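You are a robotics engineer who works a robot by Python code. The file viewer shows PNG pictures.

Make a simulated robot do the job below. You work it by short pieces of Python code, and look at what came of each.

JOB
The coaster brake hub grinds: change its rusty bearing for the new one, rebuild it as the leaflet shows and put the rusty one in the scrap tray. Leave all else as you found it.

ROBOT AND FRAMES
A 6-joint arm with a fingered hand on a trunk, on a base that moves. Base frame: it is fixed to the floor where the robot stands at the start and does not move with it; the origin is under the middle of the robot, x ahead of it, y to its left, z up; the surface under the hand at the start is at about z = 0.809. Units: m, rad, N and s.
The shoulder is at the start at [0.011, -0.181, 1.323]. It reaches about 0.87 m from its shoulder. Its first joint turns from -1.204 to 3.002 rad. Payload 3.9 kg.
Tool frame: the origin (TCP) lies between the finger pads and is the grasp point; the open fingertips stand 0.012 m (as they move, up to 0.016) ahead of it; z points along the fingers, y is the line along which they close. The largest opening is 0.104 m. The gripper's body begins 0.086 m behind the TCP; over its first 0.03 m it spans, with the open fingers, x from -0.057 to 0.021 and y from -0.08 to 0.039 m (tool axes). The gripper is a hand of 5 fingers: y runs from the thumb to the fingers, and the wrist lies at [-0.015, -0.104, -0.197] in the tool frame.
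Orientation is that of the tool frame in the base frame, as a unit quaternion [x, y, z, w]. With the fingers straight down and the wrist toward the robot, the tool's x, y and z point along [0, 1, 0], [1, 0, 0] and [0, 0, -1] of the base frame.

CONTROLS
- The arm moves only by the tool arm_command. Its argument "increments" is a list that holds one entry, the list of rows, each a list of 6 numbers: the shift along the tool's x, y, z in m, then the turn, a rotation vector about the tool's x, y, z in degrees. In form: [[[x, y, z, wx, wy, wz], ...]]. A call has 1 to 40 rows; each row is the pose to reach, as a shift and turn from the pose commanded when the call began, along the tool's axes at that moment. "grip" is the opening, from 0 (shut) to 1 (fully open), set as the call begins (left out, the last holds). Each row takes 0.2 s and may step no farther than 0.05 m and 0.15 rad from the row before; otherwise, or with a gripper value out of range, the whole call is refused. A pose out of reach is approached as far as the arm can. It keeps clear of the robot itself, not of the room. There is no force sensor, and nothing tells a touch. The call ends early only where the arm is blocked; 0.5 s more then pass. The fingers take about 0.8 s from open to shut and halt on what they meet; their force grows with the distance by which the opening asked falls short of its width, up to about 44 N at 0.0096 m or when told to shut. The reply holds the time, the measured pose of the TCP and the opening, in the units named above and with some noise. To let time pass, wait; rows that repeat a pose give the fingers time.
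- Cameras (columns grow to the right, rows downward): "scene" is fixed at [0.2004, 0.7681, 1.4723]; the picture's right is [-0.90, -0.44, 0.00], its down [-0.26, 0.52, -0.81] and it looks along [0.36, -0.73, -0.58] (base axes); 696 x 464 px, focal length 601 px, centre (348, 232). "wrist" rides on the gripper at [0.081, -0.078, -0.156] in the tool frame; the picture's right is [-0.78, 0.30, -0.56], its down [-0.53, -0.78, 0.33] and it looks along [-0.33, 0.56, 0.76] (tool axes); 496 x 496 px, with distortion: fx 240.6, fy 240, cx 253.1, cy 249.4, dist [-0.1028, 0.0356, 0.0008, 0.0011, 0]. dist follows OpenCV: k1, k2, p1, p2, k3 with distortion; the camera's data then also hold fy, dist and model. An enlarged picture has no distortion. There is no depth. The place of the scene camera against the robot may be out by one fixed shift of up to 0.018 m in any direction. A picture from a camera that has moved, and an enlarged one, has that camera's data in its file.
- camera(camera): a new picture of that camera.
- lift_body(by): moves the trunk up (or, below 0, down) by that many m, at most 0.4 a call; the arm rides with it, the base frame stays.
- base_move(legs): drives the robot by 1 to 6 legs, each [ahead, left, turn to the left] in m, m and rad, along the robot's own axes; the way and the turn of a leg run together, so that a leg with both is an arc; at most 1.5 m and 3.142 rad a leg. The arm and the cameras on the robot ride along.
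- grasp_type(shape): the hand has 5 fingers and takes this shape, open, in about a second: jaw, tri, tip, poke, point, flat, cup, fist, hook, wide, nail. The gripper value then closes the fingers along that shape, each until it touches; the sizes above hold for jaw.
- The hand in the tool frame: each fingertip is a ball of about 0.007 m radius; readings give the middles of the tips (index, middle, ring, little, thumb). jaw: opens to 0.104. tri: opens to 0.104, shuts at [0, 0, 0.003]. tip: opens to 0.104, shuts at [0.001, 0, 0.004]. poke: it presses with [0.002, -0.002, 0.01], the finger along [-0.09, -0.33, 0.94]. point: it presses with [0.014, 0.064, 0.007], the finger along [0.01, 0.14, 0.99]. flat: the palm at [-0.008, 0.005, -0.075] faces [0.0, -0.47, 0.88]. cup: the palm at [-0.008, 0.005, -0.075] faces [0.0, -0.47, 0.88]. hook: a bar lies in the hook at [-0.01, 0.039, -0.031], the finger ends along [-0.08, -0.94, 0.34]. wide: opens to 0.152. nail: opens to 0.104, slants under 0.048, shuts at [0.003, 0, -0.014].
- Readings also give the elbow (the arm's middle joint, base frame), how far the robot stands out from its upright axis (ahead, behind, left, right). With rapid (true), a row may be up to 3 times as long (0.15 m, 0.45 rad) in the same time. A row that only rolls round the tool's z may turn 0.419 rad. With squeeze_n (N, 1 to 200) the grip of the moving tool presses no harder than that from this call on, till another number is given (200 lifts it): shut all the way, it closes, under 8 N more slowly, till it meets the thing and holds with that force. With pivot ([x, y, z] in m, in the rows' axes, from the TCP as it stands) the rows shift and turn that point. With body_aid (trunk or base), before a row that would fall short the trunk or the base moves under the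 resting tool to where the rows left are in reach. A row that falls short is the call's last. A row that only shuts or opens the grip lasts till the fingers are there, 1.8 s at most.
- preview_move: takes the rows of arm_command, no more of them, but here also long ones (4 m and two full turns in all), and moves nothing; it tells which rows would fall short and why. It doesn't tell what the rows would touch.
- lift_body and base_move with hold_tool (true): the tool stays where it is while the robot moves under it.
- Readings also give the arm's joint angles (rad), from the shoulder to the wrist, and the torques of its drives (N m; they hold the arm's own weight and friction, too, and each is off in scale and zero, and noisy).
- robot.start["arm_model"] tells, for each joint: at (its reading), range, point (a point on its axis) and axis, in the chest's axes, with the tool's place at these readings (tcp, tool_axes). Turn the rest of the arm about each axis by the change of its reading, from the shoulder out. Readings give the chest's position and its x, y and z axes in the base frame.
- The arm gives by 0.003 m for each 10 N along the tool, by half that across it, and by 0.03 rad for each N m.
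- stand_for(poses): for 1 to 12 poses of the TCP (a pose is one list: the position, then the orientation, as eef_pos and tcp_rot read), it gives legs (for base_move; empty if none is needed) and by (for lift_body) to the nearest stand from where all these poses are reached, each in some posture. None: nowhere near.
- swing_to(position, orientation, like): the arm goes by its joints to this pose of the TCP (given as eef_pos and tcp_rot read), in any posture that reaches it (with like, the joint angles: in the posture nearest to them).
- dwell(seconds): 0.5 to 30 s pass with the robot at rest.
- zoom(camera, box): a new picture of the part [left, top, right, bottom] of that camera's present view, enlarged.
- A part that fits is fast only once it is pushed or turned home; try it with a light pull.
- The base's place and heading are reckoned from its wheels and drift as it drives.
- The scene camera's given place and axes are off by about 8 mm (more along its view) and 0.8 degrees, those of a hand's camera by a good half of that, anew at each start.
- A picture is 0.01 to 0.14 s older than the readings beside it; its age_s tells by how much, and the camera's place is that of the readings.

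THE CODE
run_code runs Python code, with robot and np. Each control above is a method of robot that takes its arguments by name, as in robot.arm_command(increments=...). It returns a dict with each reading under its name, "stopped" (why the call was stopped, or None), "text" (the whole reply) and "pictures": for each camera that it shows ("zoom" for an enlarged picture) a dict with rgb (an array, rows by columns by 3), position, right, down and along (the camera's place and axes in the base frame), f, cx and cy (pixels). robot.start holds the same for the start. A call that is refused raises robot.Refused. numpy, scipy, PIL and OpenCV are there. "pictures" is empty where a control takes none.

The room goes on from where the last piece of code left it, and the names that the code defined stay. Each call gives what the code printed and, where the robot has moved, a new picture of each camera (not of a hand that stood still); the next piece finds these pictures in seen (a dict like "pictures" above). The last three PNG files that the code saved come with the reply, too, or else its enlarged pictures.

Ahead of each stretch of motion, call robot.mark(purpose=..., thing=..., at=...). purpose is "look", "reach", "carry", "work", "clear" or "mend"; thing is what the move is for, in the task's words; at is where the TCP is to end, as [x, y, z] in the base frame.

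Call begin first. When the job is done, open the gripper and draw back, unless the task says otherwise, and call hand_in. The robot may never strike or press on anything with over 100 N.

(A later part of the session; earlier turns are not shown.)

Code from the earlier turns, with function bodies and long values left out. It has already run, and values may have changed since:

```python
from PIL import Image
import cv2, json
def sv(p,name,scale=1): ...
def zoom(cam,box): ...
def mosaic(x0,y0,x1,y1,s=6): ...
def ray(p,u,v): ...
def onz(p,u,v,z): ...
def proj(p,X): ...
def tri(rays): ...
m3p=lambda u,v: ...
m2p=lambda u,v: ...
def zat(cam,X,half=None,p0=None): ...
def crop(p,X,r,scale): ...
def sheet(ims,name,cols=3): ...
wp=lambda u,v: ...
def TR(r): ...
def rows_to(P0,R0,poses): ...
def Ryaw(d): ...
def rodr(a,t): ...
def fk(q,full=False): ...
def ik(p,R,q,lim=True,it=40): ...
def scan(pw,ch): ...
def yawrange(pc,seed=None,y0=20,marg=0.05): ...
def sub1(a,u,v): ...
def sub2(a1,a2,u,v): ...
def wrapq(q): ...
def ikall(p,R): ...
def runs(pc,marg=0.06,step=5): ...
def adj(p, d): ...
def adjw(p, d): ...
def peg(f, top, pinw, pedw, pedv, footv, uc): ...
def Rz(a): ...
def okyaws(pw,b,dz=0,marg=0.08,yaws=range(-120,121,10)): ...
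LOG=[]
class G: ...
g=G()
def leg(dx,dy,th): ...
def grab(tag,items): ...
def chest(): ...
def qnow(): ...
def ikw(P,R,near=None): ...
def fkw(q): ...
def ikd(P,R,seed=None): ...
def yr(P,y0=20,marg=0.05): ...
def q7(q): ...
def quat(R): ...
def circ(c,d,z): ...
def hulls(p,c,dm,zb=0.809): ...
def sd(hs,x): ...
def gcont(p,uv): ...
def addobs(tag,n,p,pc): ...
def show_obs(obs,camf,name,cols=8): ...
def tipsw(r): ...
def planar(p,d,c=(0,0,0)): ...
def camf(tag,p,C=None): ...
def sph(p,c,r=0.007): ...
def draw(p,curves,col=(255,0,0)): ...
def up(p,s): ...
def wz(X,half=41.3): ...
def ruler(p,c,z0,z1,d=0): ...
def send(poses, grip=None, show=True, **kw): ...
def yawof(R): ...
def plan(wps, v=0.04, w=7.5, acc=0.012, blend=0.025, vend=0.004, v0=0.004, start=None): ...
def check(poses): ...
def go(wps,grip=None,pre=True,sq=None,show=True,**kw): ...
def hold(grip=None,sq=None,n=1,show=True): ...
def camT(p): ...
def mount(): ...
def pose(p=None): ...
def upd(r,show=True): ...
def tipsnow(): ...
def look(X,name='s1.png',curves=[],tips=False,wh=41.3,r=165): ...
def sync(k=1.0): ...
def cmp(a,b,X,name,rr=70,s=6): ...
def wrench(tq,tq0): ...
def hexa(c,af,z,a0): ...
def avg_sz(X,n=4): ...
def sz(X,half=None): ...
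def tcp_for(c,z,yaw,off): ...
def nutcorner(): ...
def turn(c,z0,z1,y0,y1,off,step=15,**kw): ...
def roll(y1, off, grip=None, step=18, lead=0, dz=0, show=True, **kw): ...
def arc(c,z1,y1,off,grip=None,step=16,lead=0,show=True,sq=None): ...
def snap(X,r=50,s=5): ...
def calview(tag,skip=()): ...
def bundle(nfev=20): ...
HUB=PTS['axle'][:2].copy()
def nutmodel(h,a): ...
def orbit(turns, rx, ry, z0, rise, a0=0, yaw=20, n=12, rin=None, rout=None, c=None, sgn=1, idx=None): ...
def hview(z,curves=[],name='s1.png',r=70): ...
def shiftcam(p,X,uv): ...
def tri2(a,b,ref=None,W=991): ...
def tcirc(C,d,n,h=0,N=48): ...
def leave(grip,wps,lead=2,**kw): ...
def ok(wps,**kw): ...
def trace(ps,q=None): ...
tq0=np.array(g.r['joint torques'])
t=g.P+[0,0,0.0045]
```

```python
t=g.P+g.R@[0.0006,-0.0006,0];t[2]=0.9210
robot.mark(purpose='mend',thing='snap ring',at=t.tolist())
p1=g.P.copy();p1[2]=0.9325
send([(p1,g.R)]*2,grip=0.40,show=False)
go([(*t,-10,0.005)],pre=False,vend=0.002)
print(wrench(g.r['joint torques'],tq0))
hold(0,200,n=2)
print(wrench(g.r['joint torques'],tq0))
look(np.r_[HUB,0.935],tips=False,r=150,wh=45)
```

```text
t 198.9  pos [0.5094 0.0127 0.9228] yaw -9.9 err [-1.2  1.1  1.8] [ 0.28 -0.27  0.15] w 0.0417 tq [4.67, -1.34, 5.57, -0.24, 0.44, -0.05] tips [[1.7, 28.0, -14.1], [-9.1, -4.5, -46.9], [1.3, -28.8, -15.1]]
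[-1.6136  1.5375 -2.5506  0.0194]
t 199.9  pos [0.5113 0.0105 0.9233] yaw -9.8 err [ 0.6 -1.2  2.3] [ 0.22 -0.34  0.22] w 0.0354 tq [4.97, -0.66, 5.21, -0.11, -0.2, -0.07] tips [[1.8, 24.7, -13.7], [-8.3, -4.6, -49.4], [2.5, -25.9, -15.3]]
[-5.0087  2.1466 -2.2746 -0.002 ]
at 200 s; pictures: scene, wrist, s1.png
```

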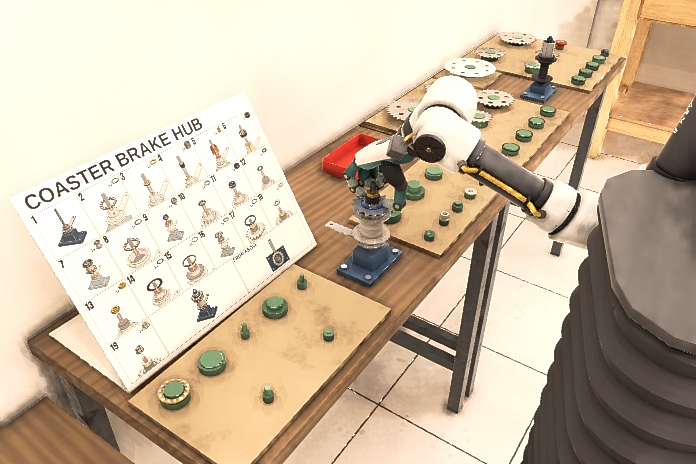

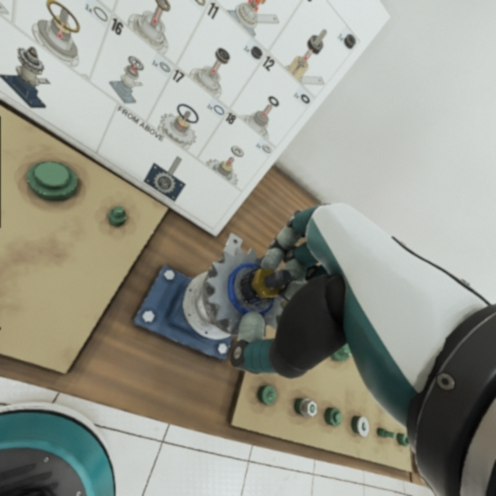

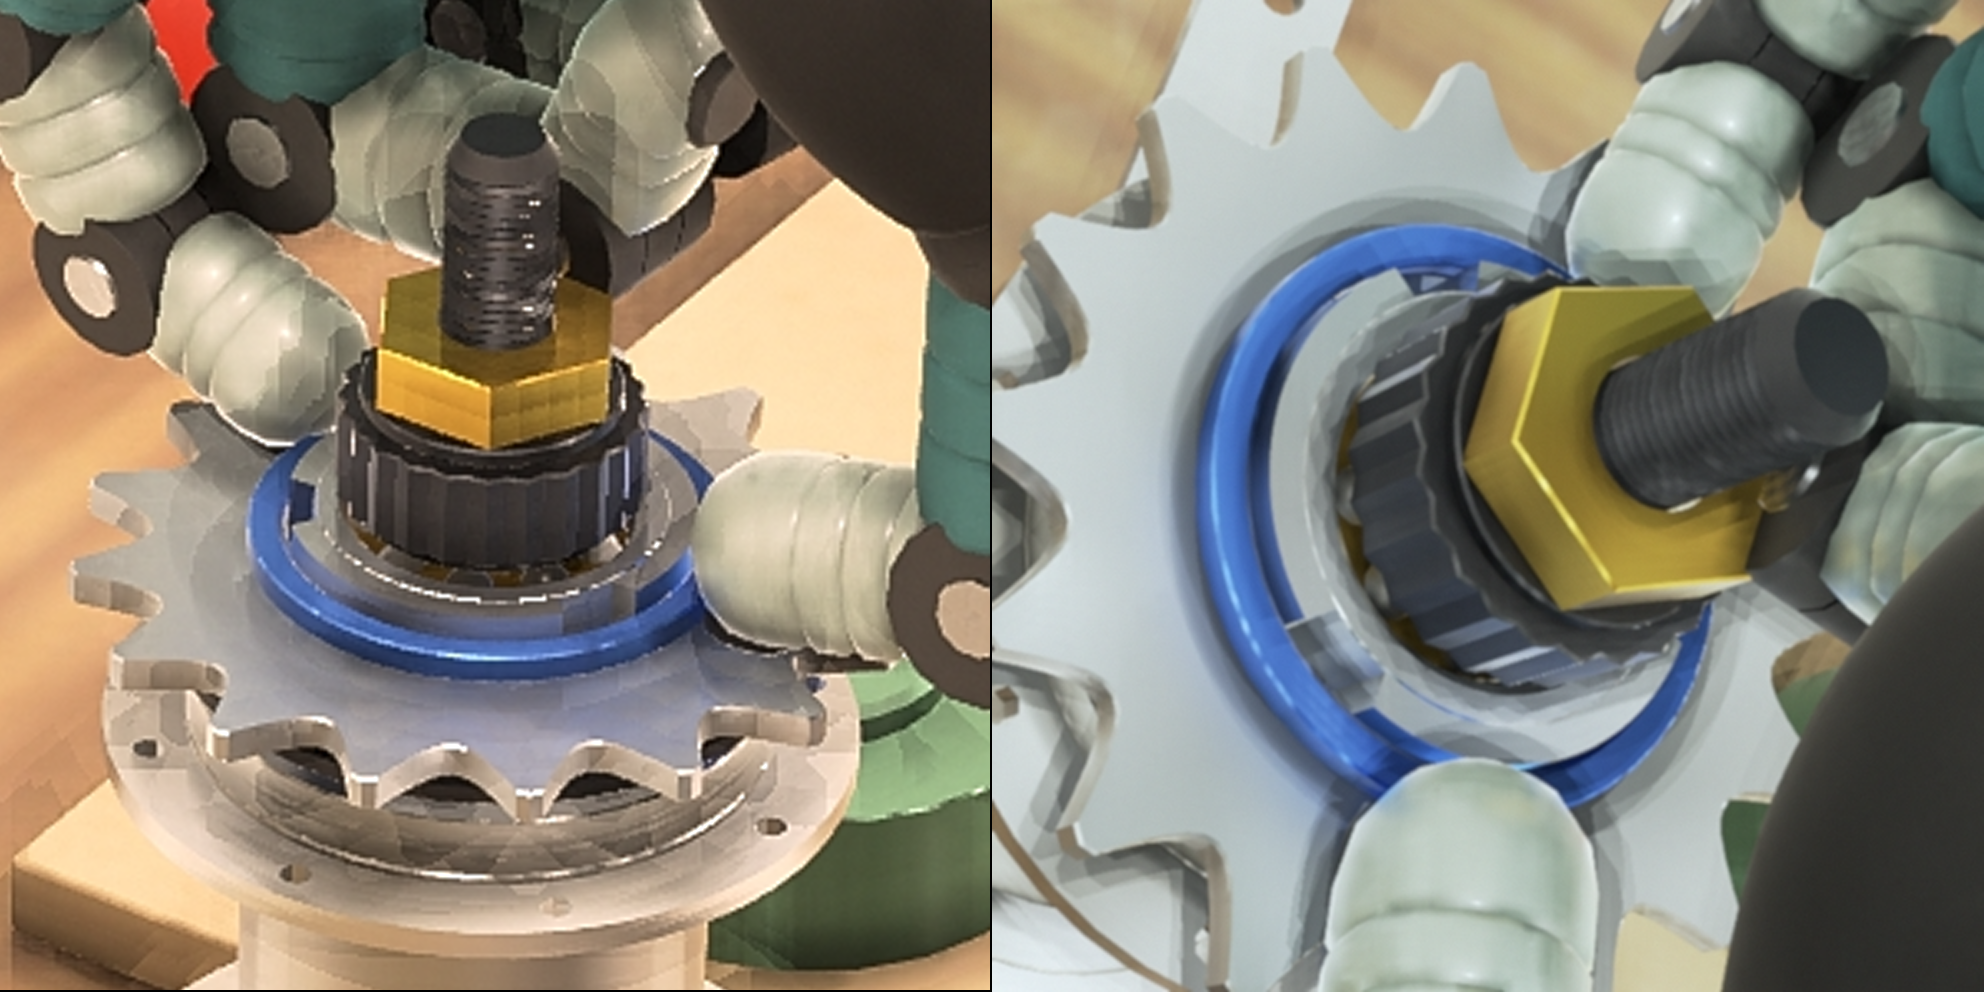

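```python
robot.mark(purpose='work',thing='snap ring',at=[g.P[0],g.P[1],0.938])
P0=g.P.copy()
hold(n=3)
print(wrench(g.r['joint torques'],tq0))
send([(P0+[0,0,d],g.R) for d in (0.006,0.012,0.017)])
print(wrench(g.r['joint torques'],tq0))
look(np.r_[HUB,0.938],tips=False,r=150,wh=45)
```

```text
t 200.6  pos [0.5113 0.0105 0.9236] yaw -9.8 err [ 0.7 -1.2  2.6] [ 0.21 -0.3   0.21] w 0.0352 tq [5.03, -1.11, 5.48, -0.08, -0.24, -0.12] tips [[1.8, 24.7, -13.7], [-9.4, -4.7, -49.9], [2.5, -25.9, -15.3]]
[-5.8833  2.4971 -1.3204  0.0662]
t 201.7  pos [0.5101 0.0121 0.9362] yaw -9.9 err [-0.5  0.4 -1.8] [0.3  0.06 0.15] w 0.025 tq [5.97, 0.08, 6.71, -0.59, 0.06, -0.12] tips [[1.8, 18.3, -13.7], [-9.2, -4.1, -51.1], [2.4, -17.8, -16.5]]
[-5.4335  1.1083  1.3399  0.0504]
at 202 s; pictures: scene, wrist, s1.png
```

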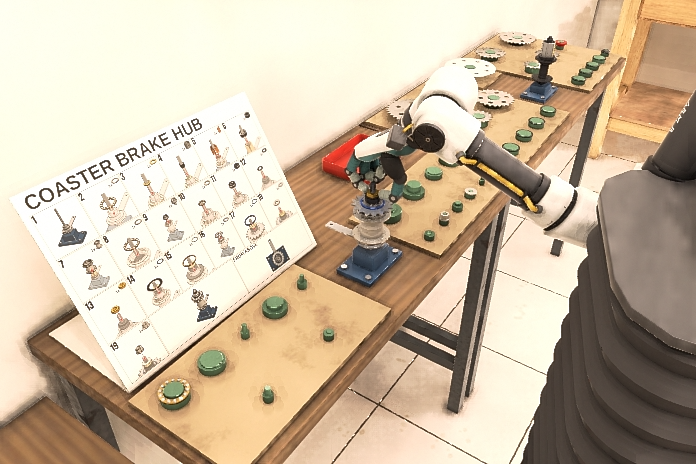

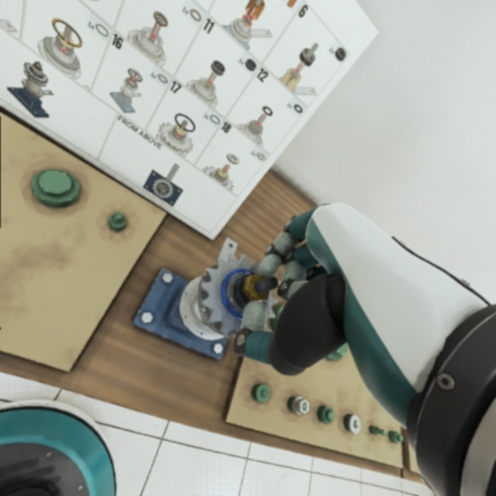

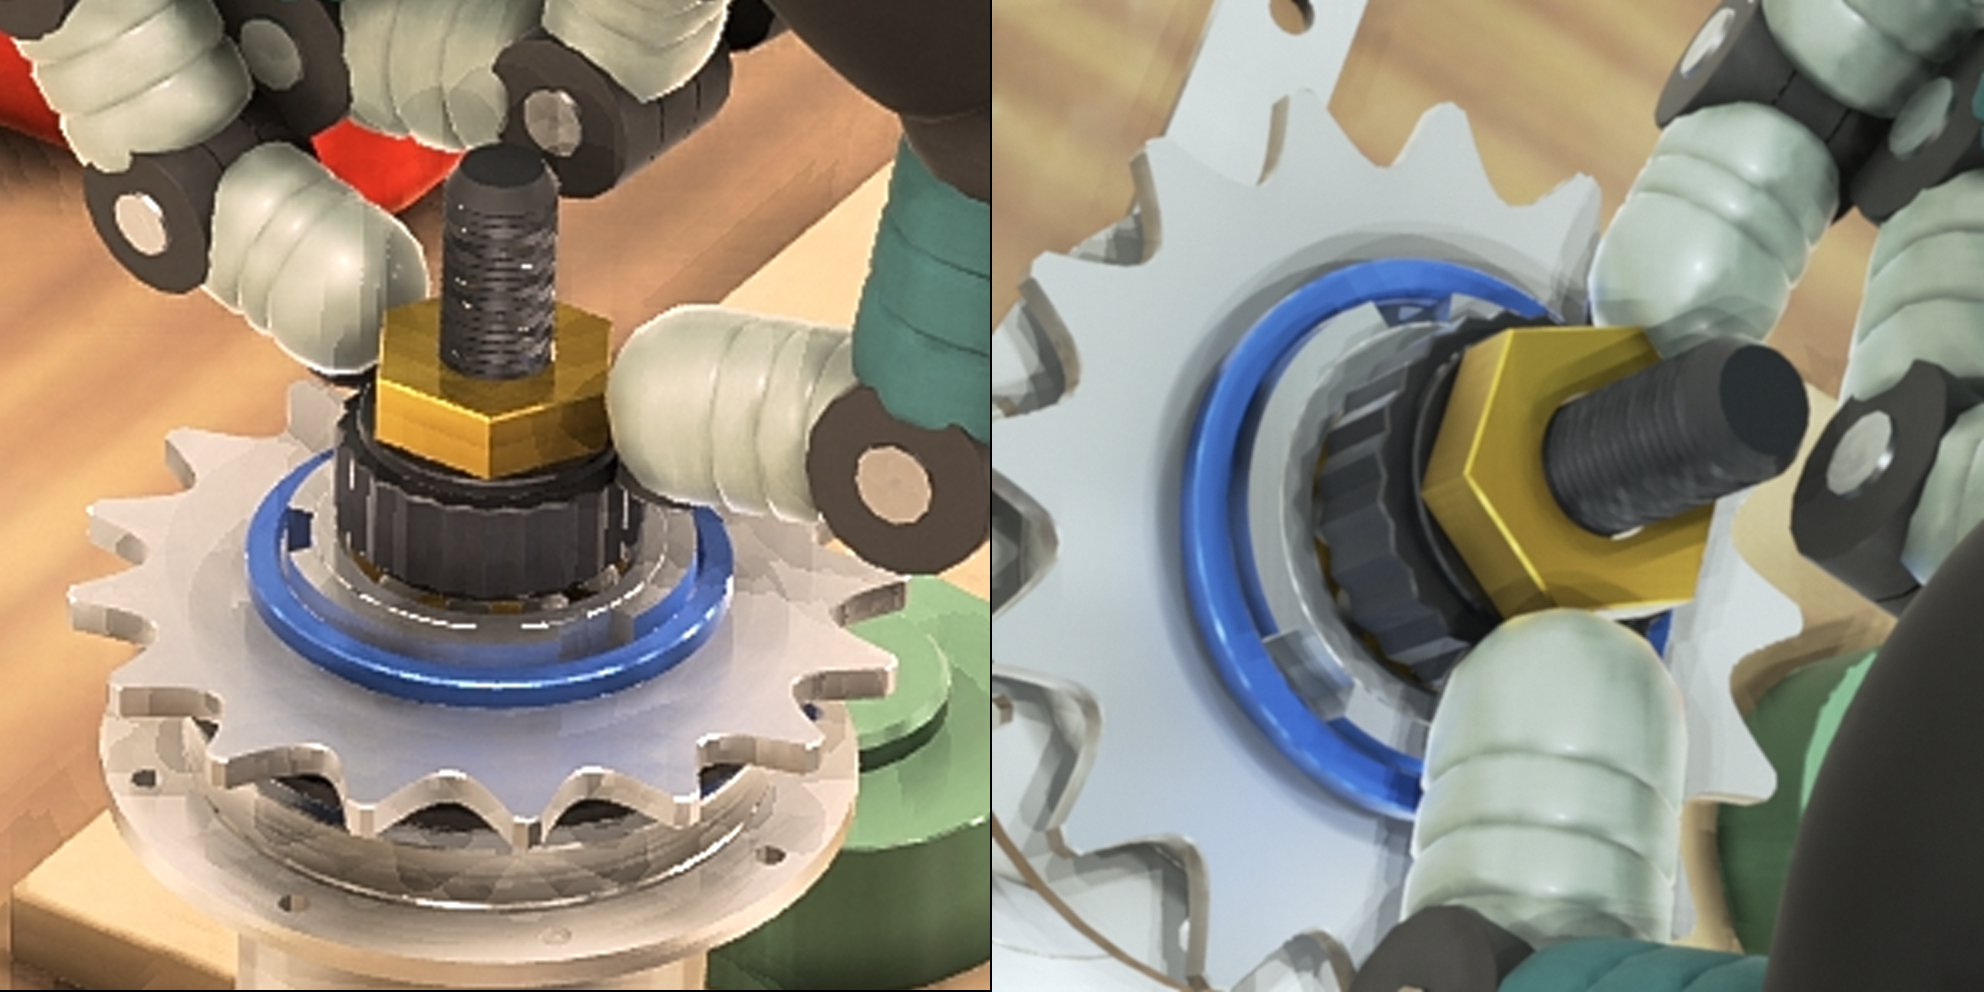

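```python
im=np.array(Image.open('/workdir/runs/start0/rect.png').convert('RGB'));print(im.shape)
H,W=im.shape[:2]
a=im[int(H*0.50):,:]
a=cv2.resize(a,None,fx=1900/a.shape[1],fy=1900/a.shape[1],interpolation=cv2.INTER_CUBIC)
Image.fromarray(a).save('s1.png')
for L in LOG[-75:]:
    if L.get('shape')=='nail':
        T=np.array(L['fingertips'])*1e3
        print(L['time_s'],L['gripper_width'],'gap %.1f'%(T[0,1]-T[4,1]),'mid z %.1f'%T[1,2])
```

```text
(1700, 2100, 3)
64.1 0.0136 gap 29.7 mid z -50.3
64.7 0.0128 gap 30.8 mid z -50.3
66.2 0.0 gap 10.4 mid z -48.1
68.0 0.0209 gap 37.2 mid z -47.0
69.6 0.0075 gap 24.8 mid z -54.5
70.4 0.0074 gap 25.9 mid z -58.8
71.2 0.0074 gap 25.7 mid z -58.8
72.9 0.0073 gap 24.0 mid z -58.8
73.5 0.0069 gap 24.0 mid z -58.8
75.2 0.0232 gap 38.8 mid z -47.8
78.1 0.0231 gap 38.8 mid z -47.8
79.7 0.0075 gap 26.2 mid z -54.0
82.1 0.0072 gap 24.7 mid z -59.1
82.5 0.0068 gap 25.6 mid z -59.1
85.6 0.0229 gap 37.7 mid z -47.0
87.2 0.0069 gap 24.5 mid z -53.8
89.7 0.0056 gap 25.4 mid z -57.9
92.8 0.0229 gap 37.9 mid z -47.1
93.9 0.0088 gap 25.8 mid z -49.6
96.4 0.0055 gap 24.0 mid z -58.6
99.4 0.0235 gap 38.8 mid z -47.5
101.0 0.0075 gap 24.2 mid z -54.9
103.6 0.0055 gap 24.0 mid z -59.4
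106.9 0.0229 gap 39.1 mid z -47.9
108.4 0.0079 gap 24.9 mid z -54.4
111.1 0.0065 gap 25.2 mid z -59.3
114.2 0.024 gap 39.1 mid z -46.5
115.5 0.0089 gap 24.9 mid z -50.1
118.8 0.0066 gap 25.4 mid z -58.5
121.9 0.0235 gap 37.5 mid z -46.4
123.5 0.0074 gap 25.5 mid z -53.9
126.7 0.0056 gap 25.7 mid z -58.5
131.3 0.0765 gap 93.9 mid z -47.1
134.6 0.0784 gap 98.6 mid z -47.1
140.0 0.0779 gap 98.8 mid z -47.1
141.8 0.0752 gap 93.6 mid z -47.1
143.0 0.0265 gap 40.3 mid z -47.8
144.2 0.0109 gap 26.3 mid z -53.8
145.1 0.0084 gap 25.3 mid z -57.2
146.8 0.0207 gap 38.2 mid z -48.0
148.1 0.0092 gap 25.2 mid z -54.1
149.9 0.0075 gap 26.2 mid z -57.3
150.6 0.0078 gap 24.6 mid z -57.3
152.7 0.0233 gap 38.4 mid z -46.4
153.5 0.0233 gap 38.4 mid z -46.4
154.7 0.0113 gap 25.7 mid z -49.1
156.0 0.0076 gap 22.9 mid z -57.5
156.9 0.0068 gap 22.7 mid z -57.5
159.0 0.0303 gap 46.3 mid z -47.7
159.8 0.0303 gap 46.3 mid z -47.7
161.3 0.0142 gap 29.9 mid z -52.9
162.4 0.0136 gap 29.7 mid z -55.7
165.9 0.0136 gap 29.7 mid z -55.7
167.0 0.0136 gap 29.7 mid z -55.7
169.0 0.0316 gap 48.2 mid z -46.6
172.1 0.0316 gap 48.2 mid z -46.6
173.1 0.0316 gap 48.2 mid z -46.6
174.4 0.0183 gap 35.7 mid z -52.6
175.5 0.0177 gap 34.8 mid z -56.8
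179.7 0.0177 gap 36.1 mid z -56.8
180.7 0.0177 gap 36.1 mid z -56.8
182.2 0.0426 gap 58.2 mid z -48.1
185.5 0.0426 gap 58.2 mid z -48.1
190.8 0.0426 gap 58.2 mid z -48.1
191.4 0.0426 gap 58.3 mid z -46.5
192.1 0.0354 gap 50.1 mid z -47.5
193.5 0.0324 gap 49.1 mid z -57.2
194.2 0.0315 gap 49.1 mid z -57.2
195.1 0.0297 gap 48.4 mid z -58.0
196.4 0.0178 gap 35.1 mid z -58.0
197.8 0.0418 gap 56.8 mid z -48.2
198.9 0.0417 gap 56.8 mid z -46.9
199.9 0.0354 gap 50.6 mid z -49.4
200.6 0.0352 gap 50.6 mid z -49.9
201.7 0.025 gap 36.1 mid z -51.1
at 202 s; pictures: s1.png
```

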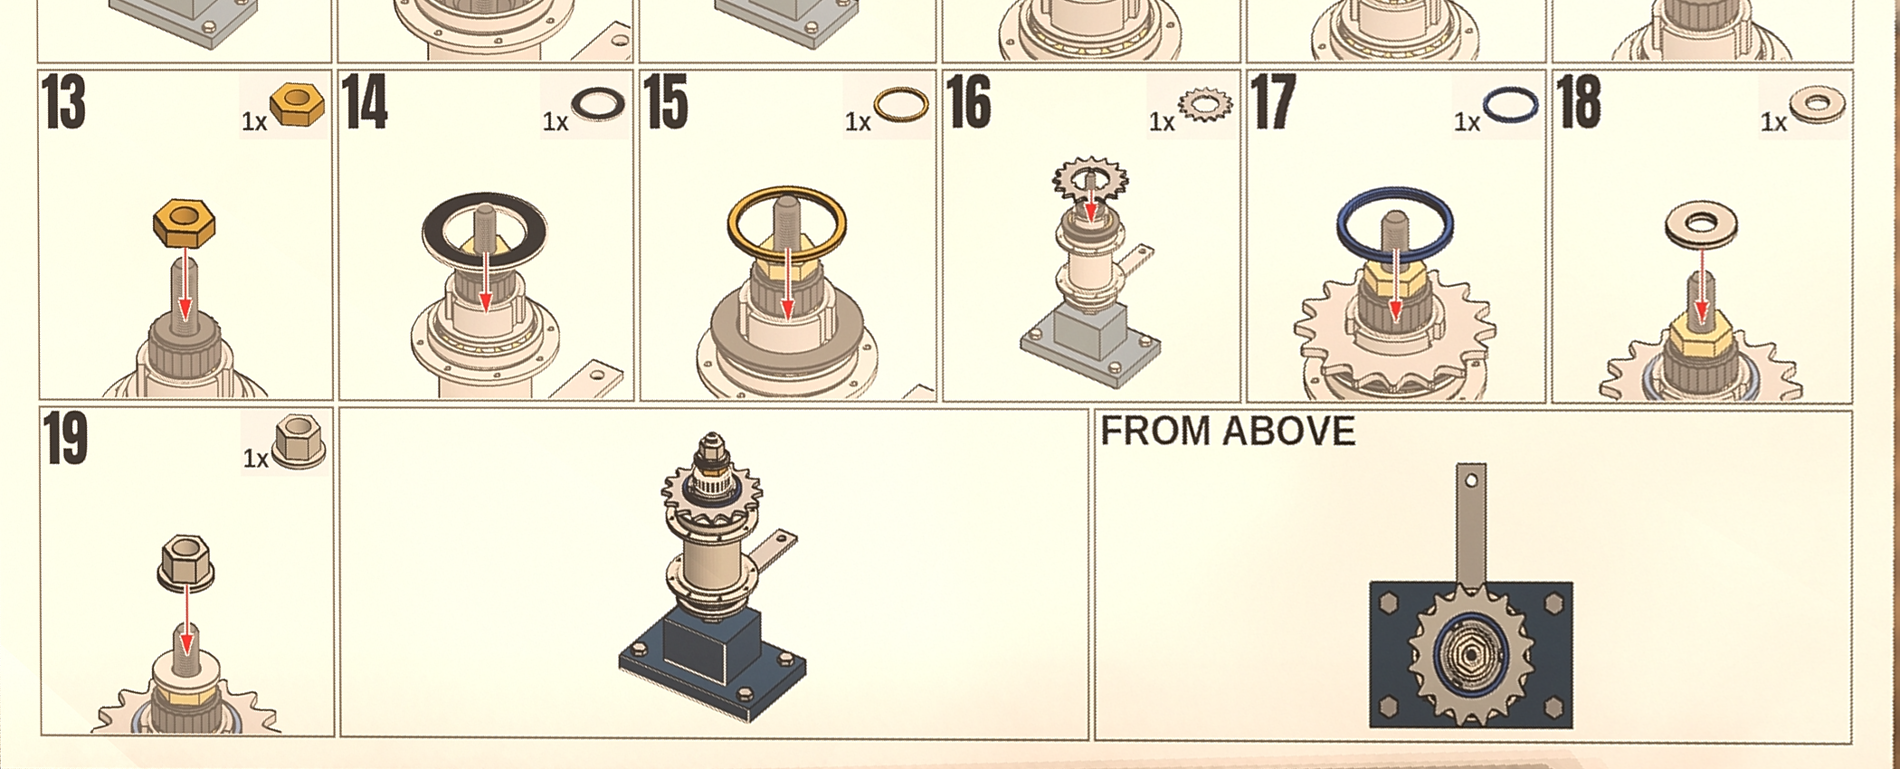

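```python
r=robot.camera(camera='wrist');print(r['text']);print([k for k in r])
```

```text
taken
['stopped', 'text', 'taken', 'pictures']
at 202 s; pictures: none, as the robot has not moved
```

```python
t=P0+g.R@[-0.0008,0.0003,0];t[2]=0.9218
robot.mark(purpose='mend',thing='snap ring',at=t.tolist())
send([(g.P-[0,0,0.001],g.R)]*2,grip=0.40,show=False)
go([(*t,-10,0.006)],pre=False,vend=0.002)
hold(0,44)
hold(n=4)
print(wrench(g.r['joint torques'],tq0))
look(np.r_[HUB,0.935],tips=False,r=150,wh=45)
```

```text
t 203.9  pos [0.511  0.0101 0.9223] yaw -9.7 err [ 0.3 -0.7  0.5] [ 0.22 -0.2   0.32] w 0.0415 tq [4.97, -0.65, 5.15, -0.54, 0.45, -0.06] tips [[2.0, 27.8, -13.5], [-8.6, -4.1, -46.5], [0.9, -28.7, -14.8]]
t 204.7  pos [0.5113 0.0102 0.9221] yaw -9.7 err [ 0.5 -0.6  0.3] [ 0.22 -0.3   0.31] w 0.0357 tq [4.89, -0.22, 5.55, -0.21, 0.04, -0.04] tips [[2.1, 24.8, -14.0], [-8.6, -4.1, -46.5], [0.7, -24.8, -15.1]]
t 205.6  pos [0.5118 0.0101 0.9222] yaw -9.7 err [ 1.  -0.7  0.4] [ 0.21 -0.31  0.29] w 0.0347 tq [4.35, -0.63, 6.1, -0.39, -0.12, -0.16] tips [[2.0, 23.8, -14.1], [-9.4, -3.8, -50.4], [1.9, -25.3, -15.2]]
[-5.611   1.2993 -0.4647  0.0846]
at 206 s; pictures: scene, wrist, s1.png
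```

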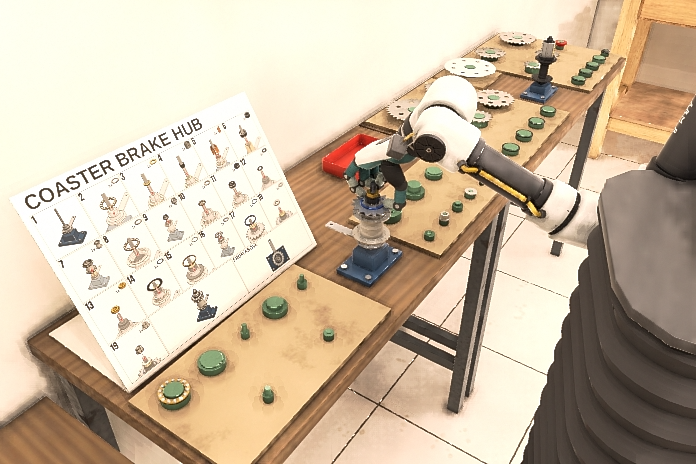

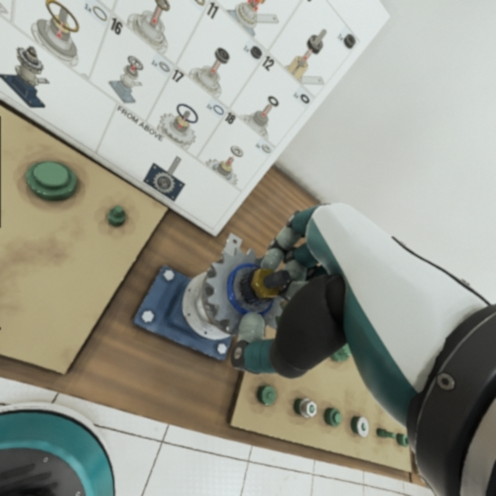

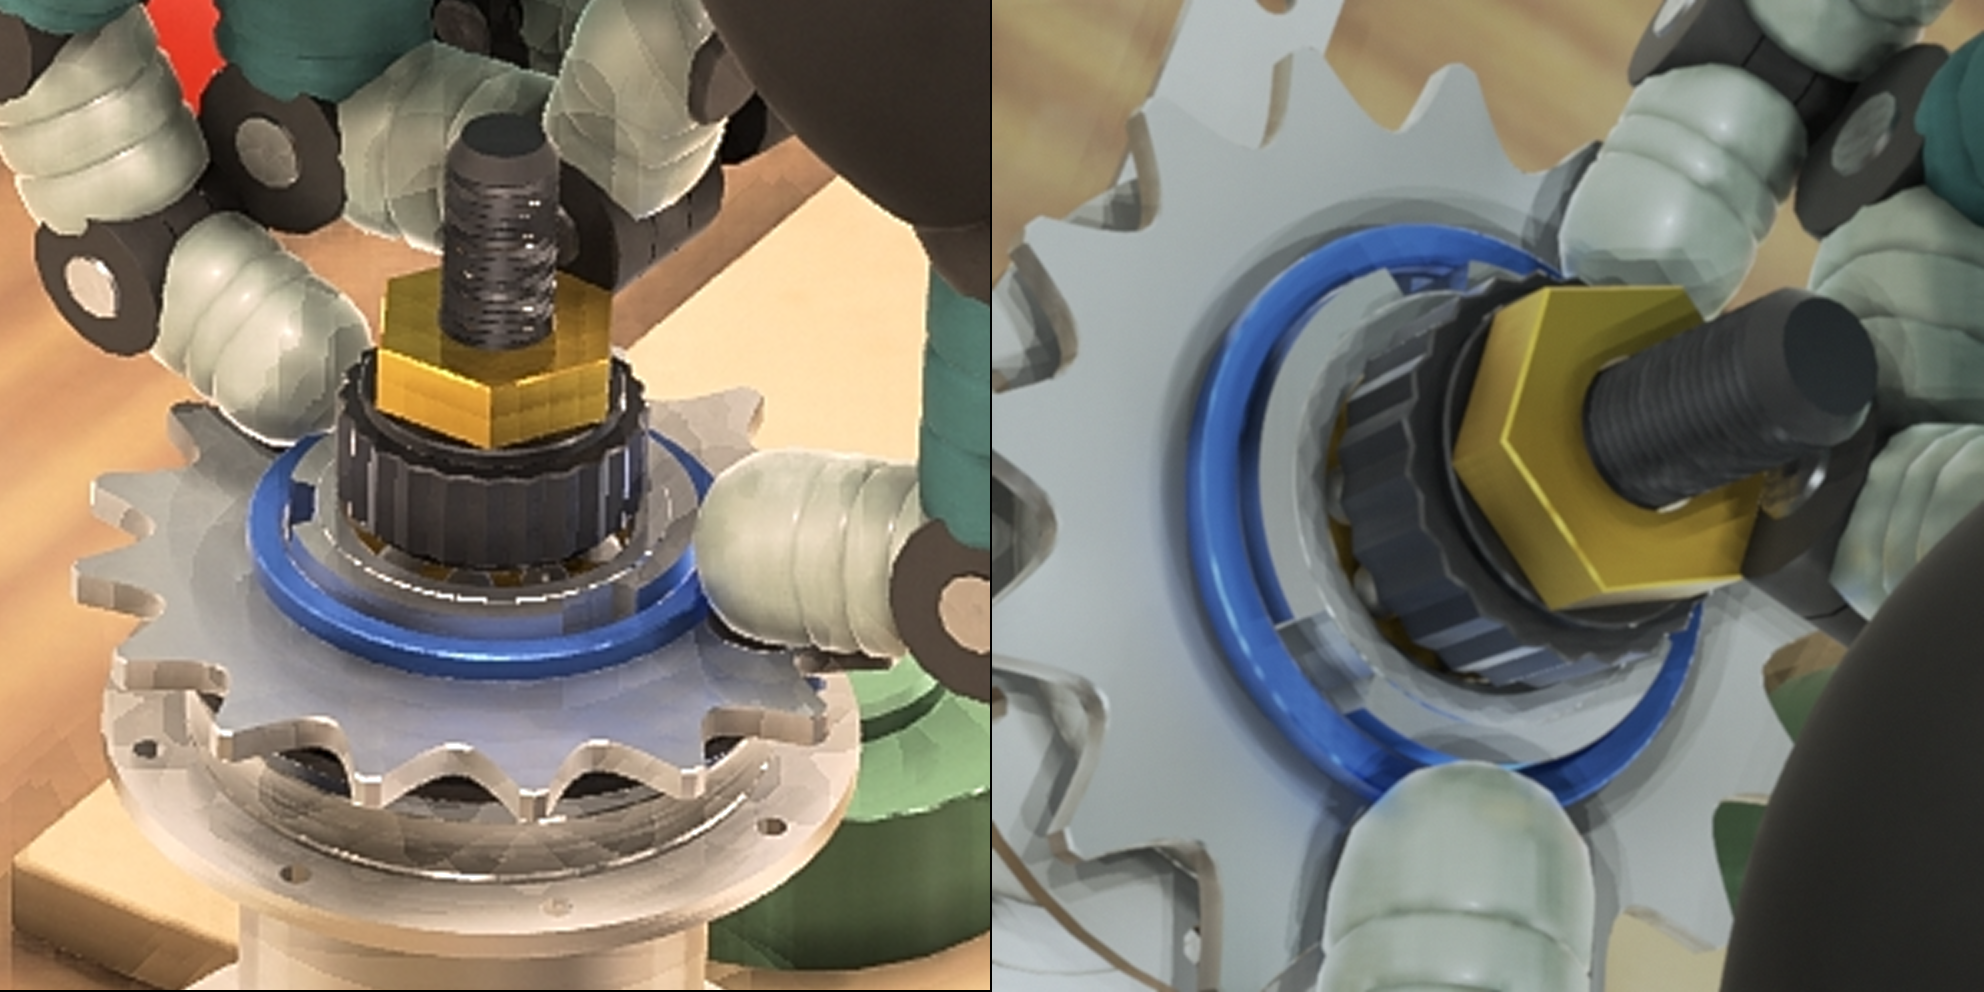

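```python
robot.mark(purpose='work',thing='snap ring',at=[g.P[0],g.P[1],0.938])
t=g.P+[0.0008,0,0.0013]
send([(t,g.R)]*4,grip=0)
print(wrench(g.r['joint torques'],tq0))
look(np.r_[HUB,0.935],tips=False,r=150,wh=45)
```

```text
t 206.6  pos [0.512  0.0097 0.9238] yaw -9.8 err [ 0.4 -1.1  0.7] [ 0.29 -0.12  0.18] w 0.0343 tq [5.74, 0.82, 6.22, -0.53, 0.02, -0.12] tips [[2.0, 23.8, -14.1], [-9.7, -4.5, -51.2], [1.9, -25.3, -15.2]]
[-4.8268  0.7842 -0.0521  0.037 ]
at 207 s; pictures: scene, wrist, s1.png
```

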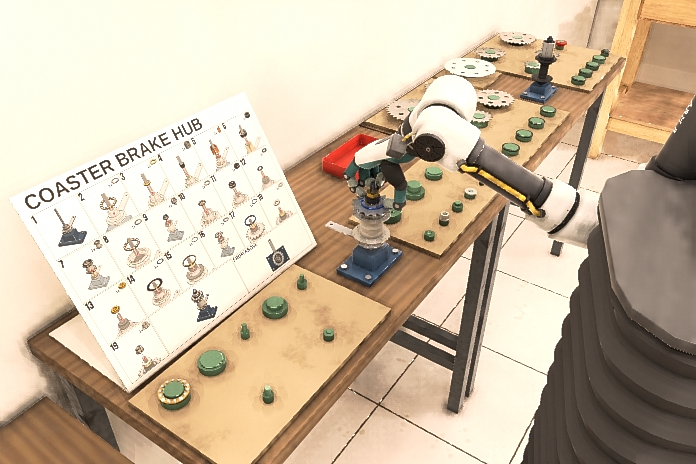

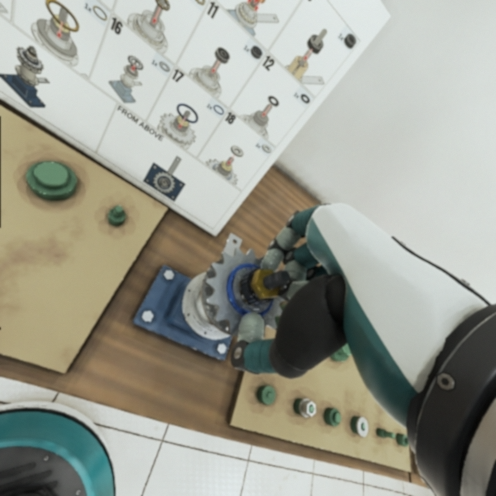

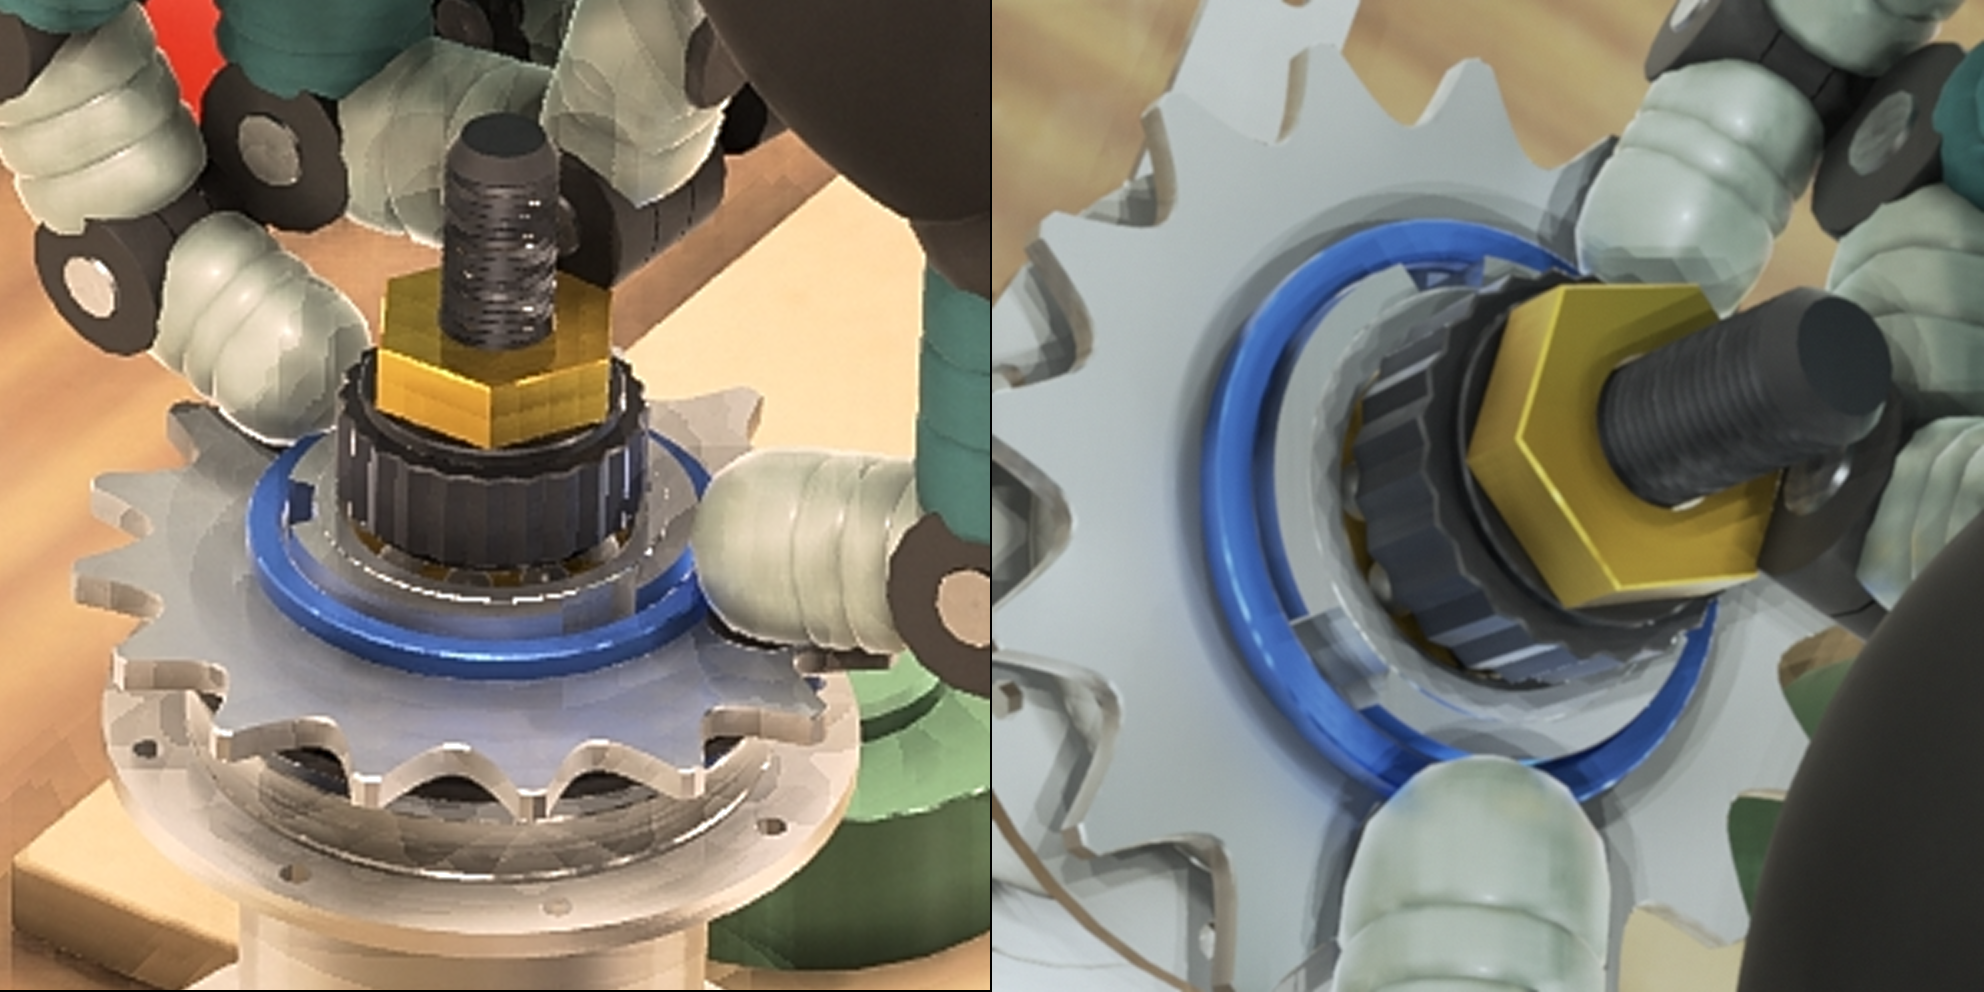

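```python
t=g.P+[0,0,0.002]
send([(t,g.R)]*5)
print(wrench(g.r['joint torques'],tq0))
look(np.r_[HUB,0.935],tips=False,r=150,wh=45)
```

```text
t 207.8  pos [0.512  0.0106 0.9243] yaw -9.8 err [ 0.4 -0.2 -0.8] [0.2  0.01 0.22] w 0.0329 tq [6.71, -0.53, 7.28, -0.54, 0.66, -0.04] tips [[1.2, 24.7, -12.1], [-8.8, -4.0, -51.4], [1.2, -25.6, -15.4]]
[-3.0697  1.7041  2.3164  0.0381]
at 208 s; pictures: scene, wrist, s1.png
```

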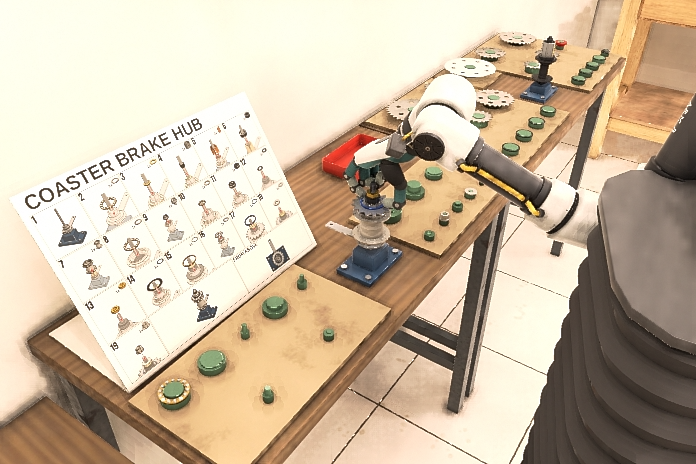

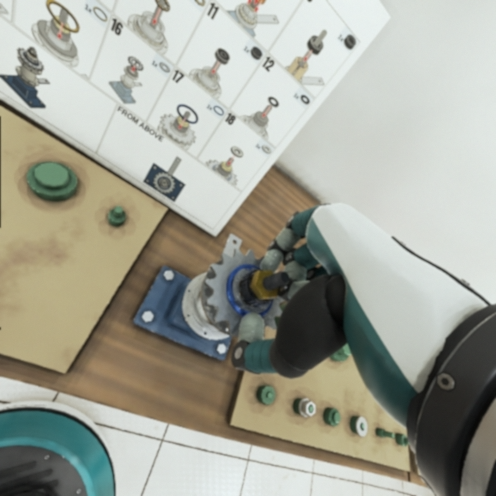

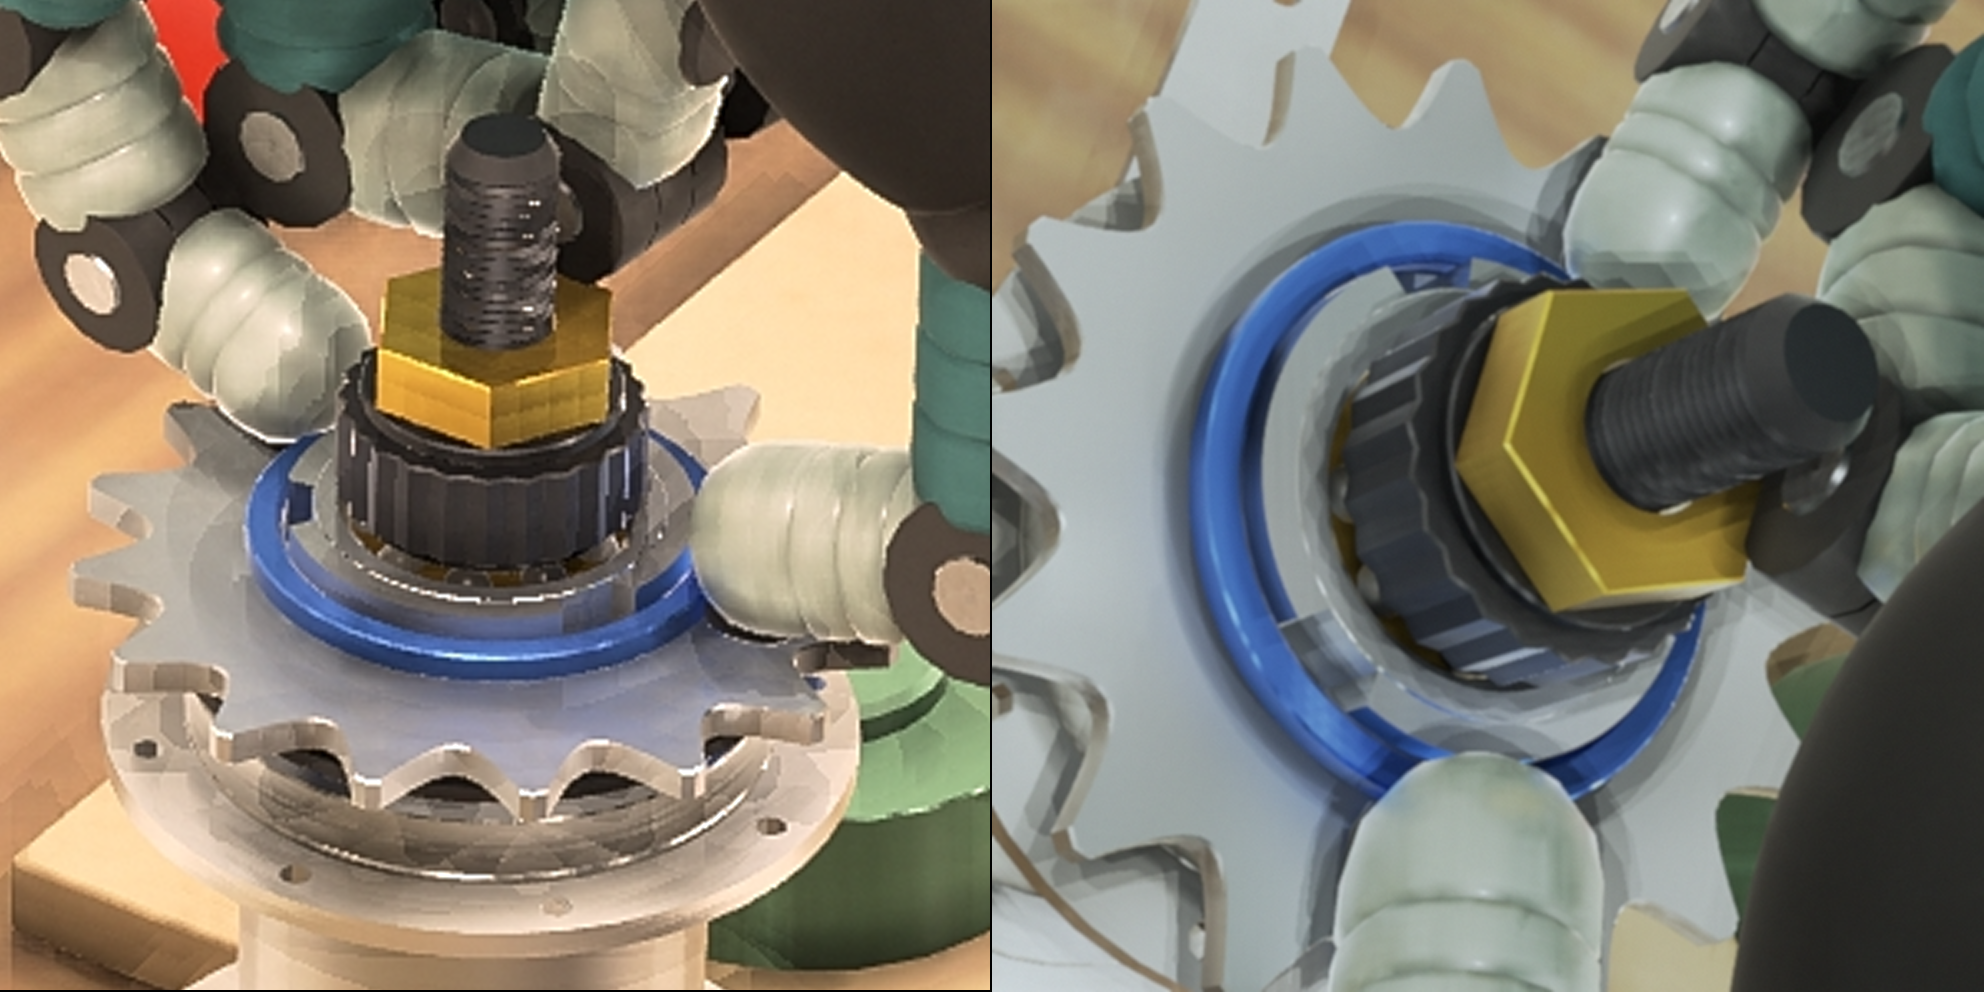

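```python
for k in range(5):
    t=g.P+[0,0,0.0035]
    send([((g.P+t)/2,g.R),(t,g.R)])
    F=wrench(g.r['joint torques'],tq0);print(F)
    if g.r['gripper_width']<0.026 or (k>0 and F[2]<Fp-3):break
    Fp=F[2]
look(np.r_[HUB,0.936],tips=False,r=150,wh=45)
```

```text
t 208.7  pos [0.5124 0.0093 0.9254] yaw -9.8 err [ 0.8 -1.5 -3.2] [0.14 0.06 0.17] w 0.032 tq [7.11, -0.93, 8.84, -0.75, 0.96, -0.04] tips [[1.2, 24.7, -12.1], [-9.2, -3.5, -52.5], [1.2, -24.6, -14.0]]
[-3.6746  1.9685  6.0354  0.0769]
t 209.7  pos [0.5124 0.0102 0.9315] yaw -9.8 err [ 0.8 -0.6 -0.6] [ 0.25 -0.09  0.24] w 0.027 tq [8.19, 1.36, 9.29, -0.99, 0.93, 0.01] tips [[2.8, 14.9, -16.1], [-8.8, -2.3, -54.4], [0.8, -17.8, -16.3]]
[-4.0692  1.2162  7.1232 -0.0081]
t 210.6  pos [0.5138 0.011  0.9328] yaw -9.5 err [ 2.2  0.2 -2.8] [ 0.22 -0.03  0.45] w 0.0163 tq [7.01, -0.02, 8.55, -0.93, 0.73, 0.03] tips [[3.9, 16.2, -13.6], [-8.7, -2.3, -56.5], [1.1, -17.4, -13.5]]
[-4.14    1.1242  5.3347 -0.0619]
at 211 s; pictures: scene, wrist, s1.png
```

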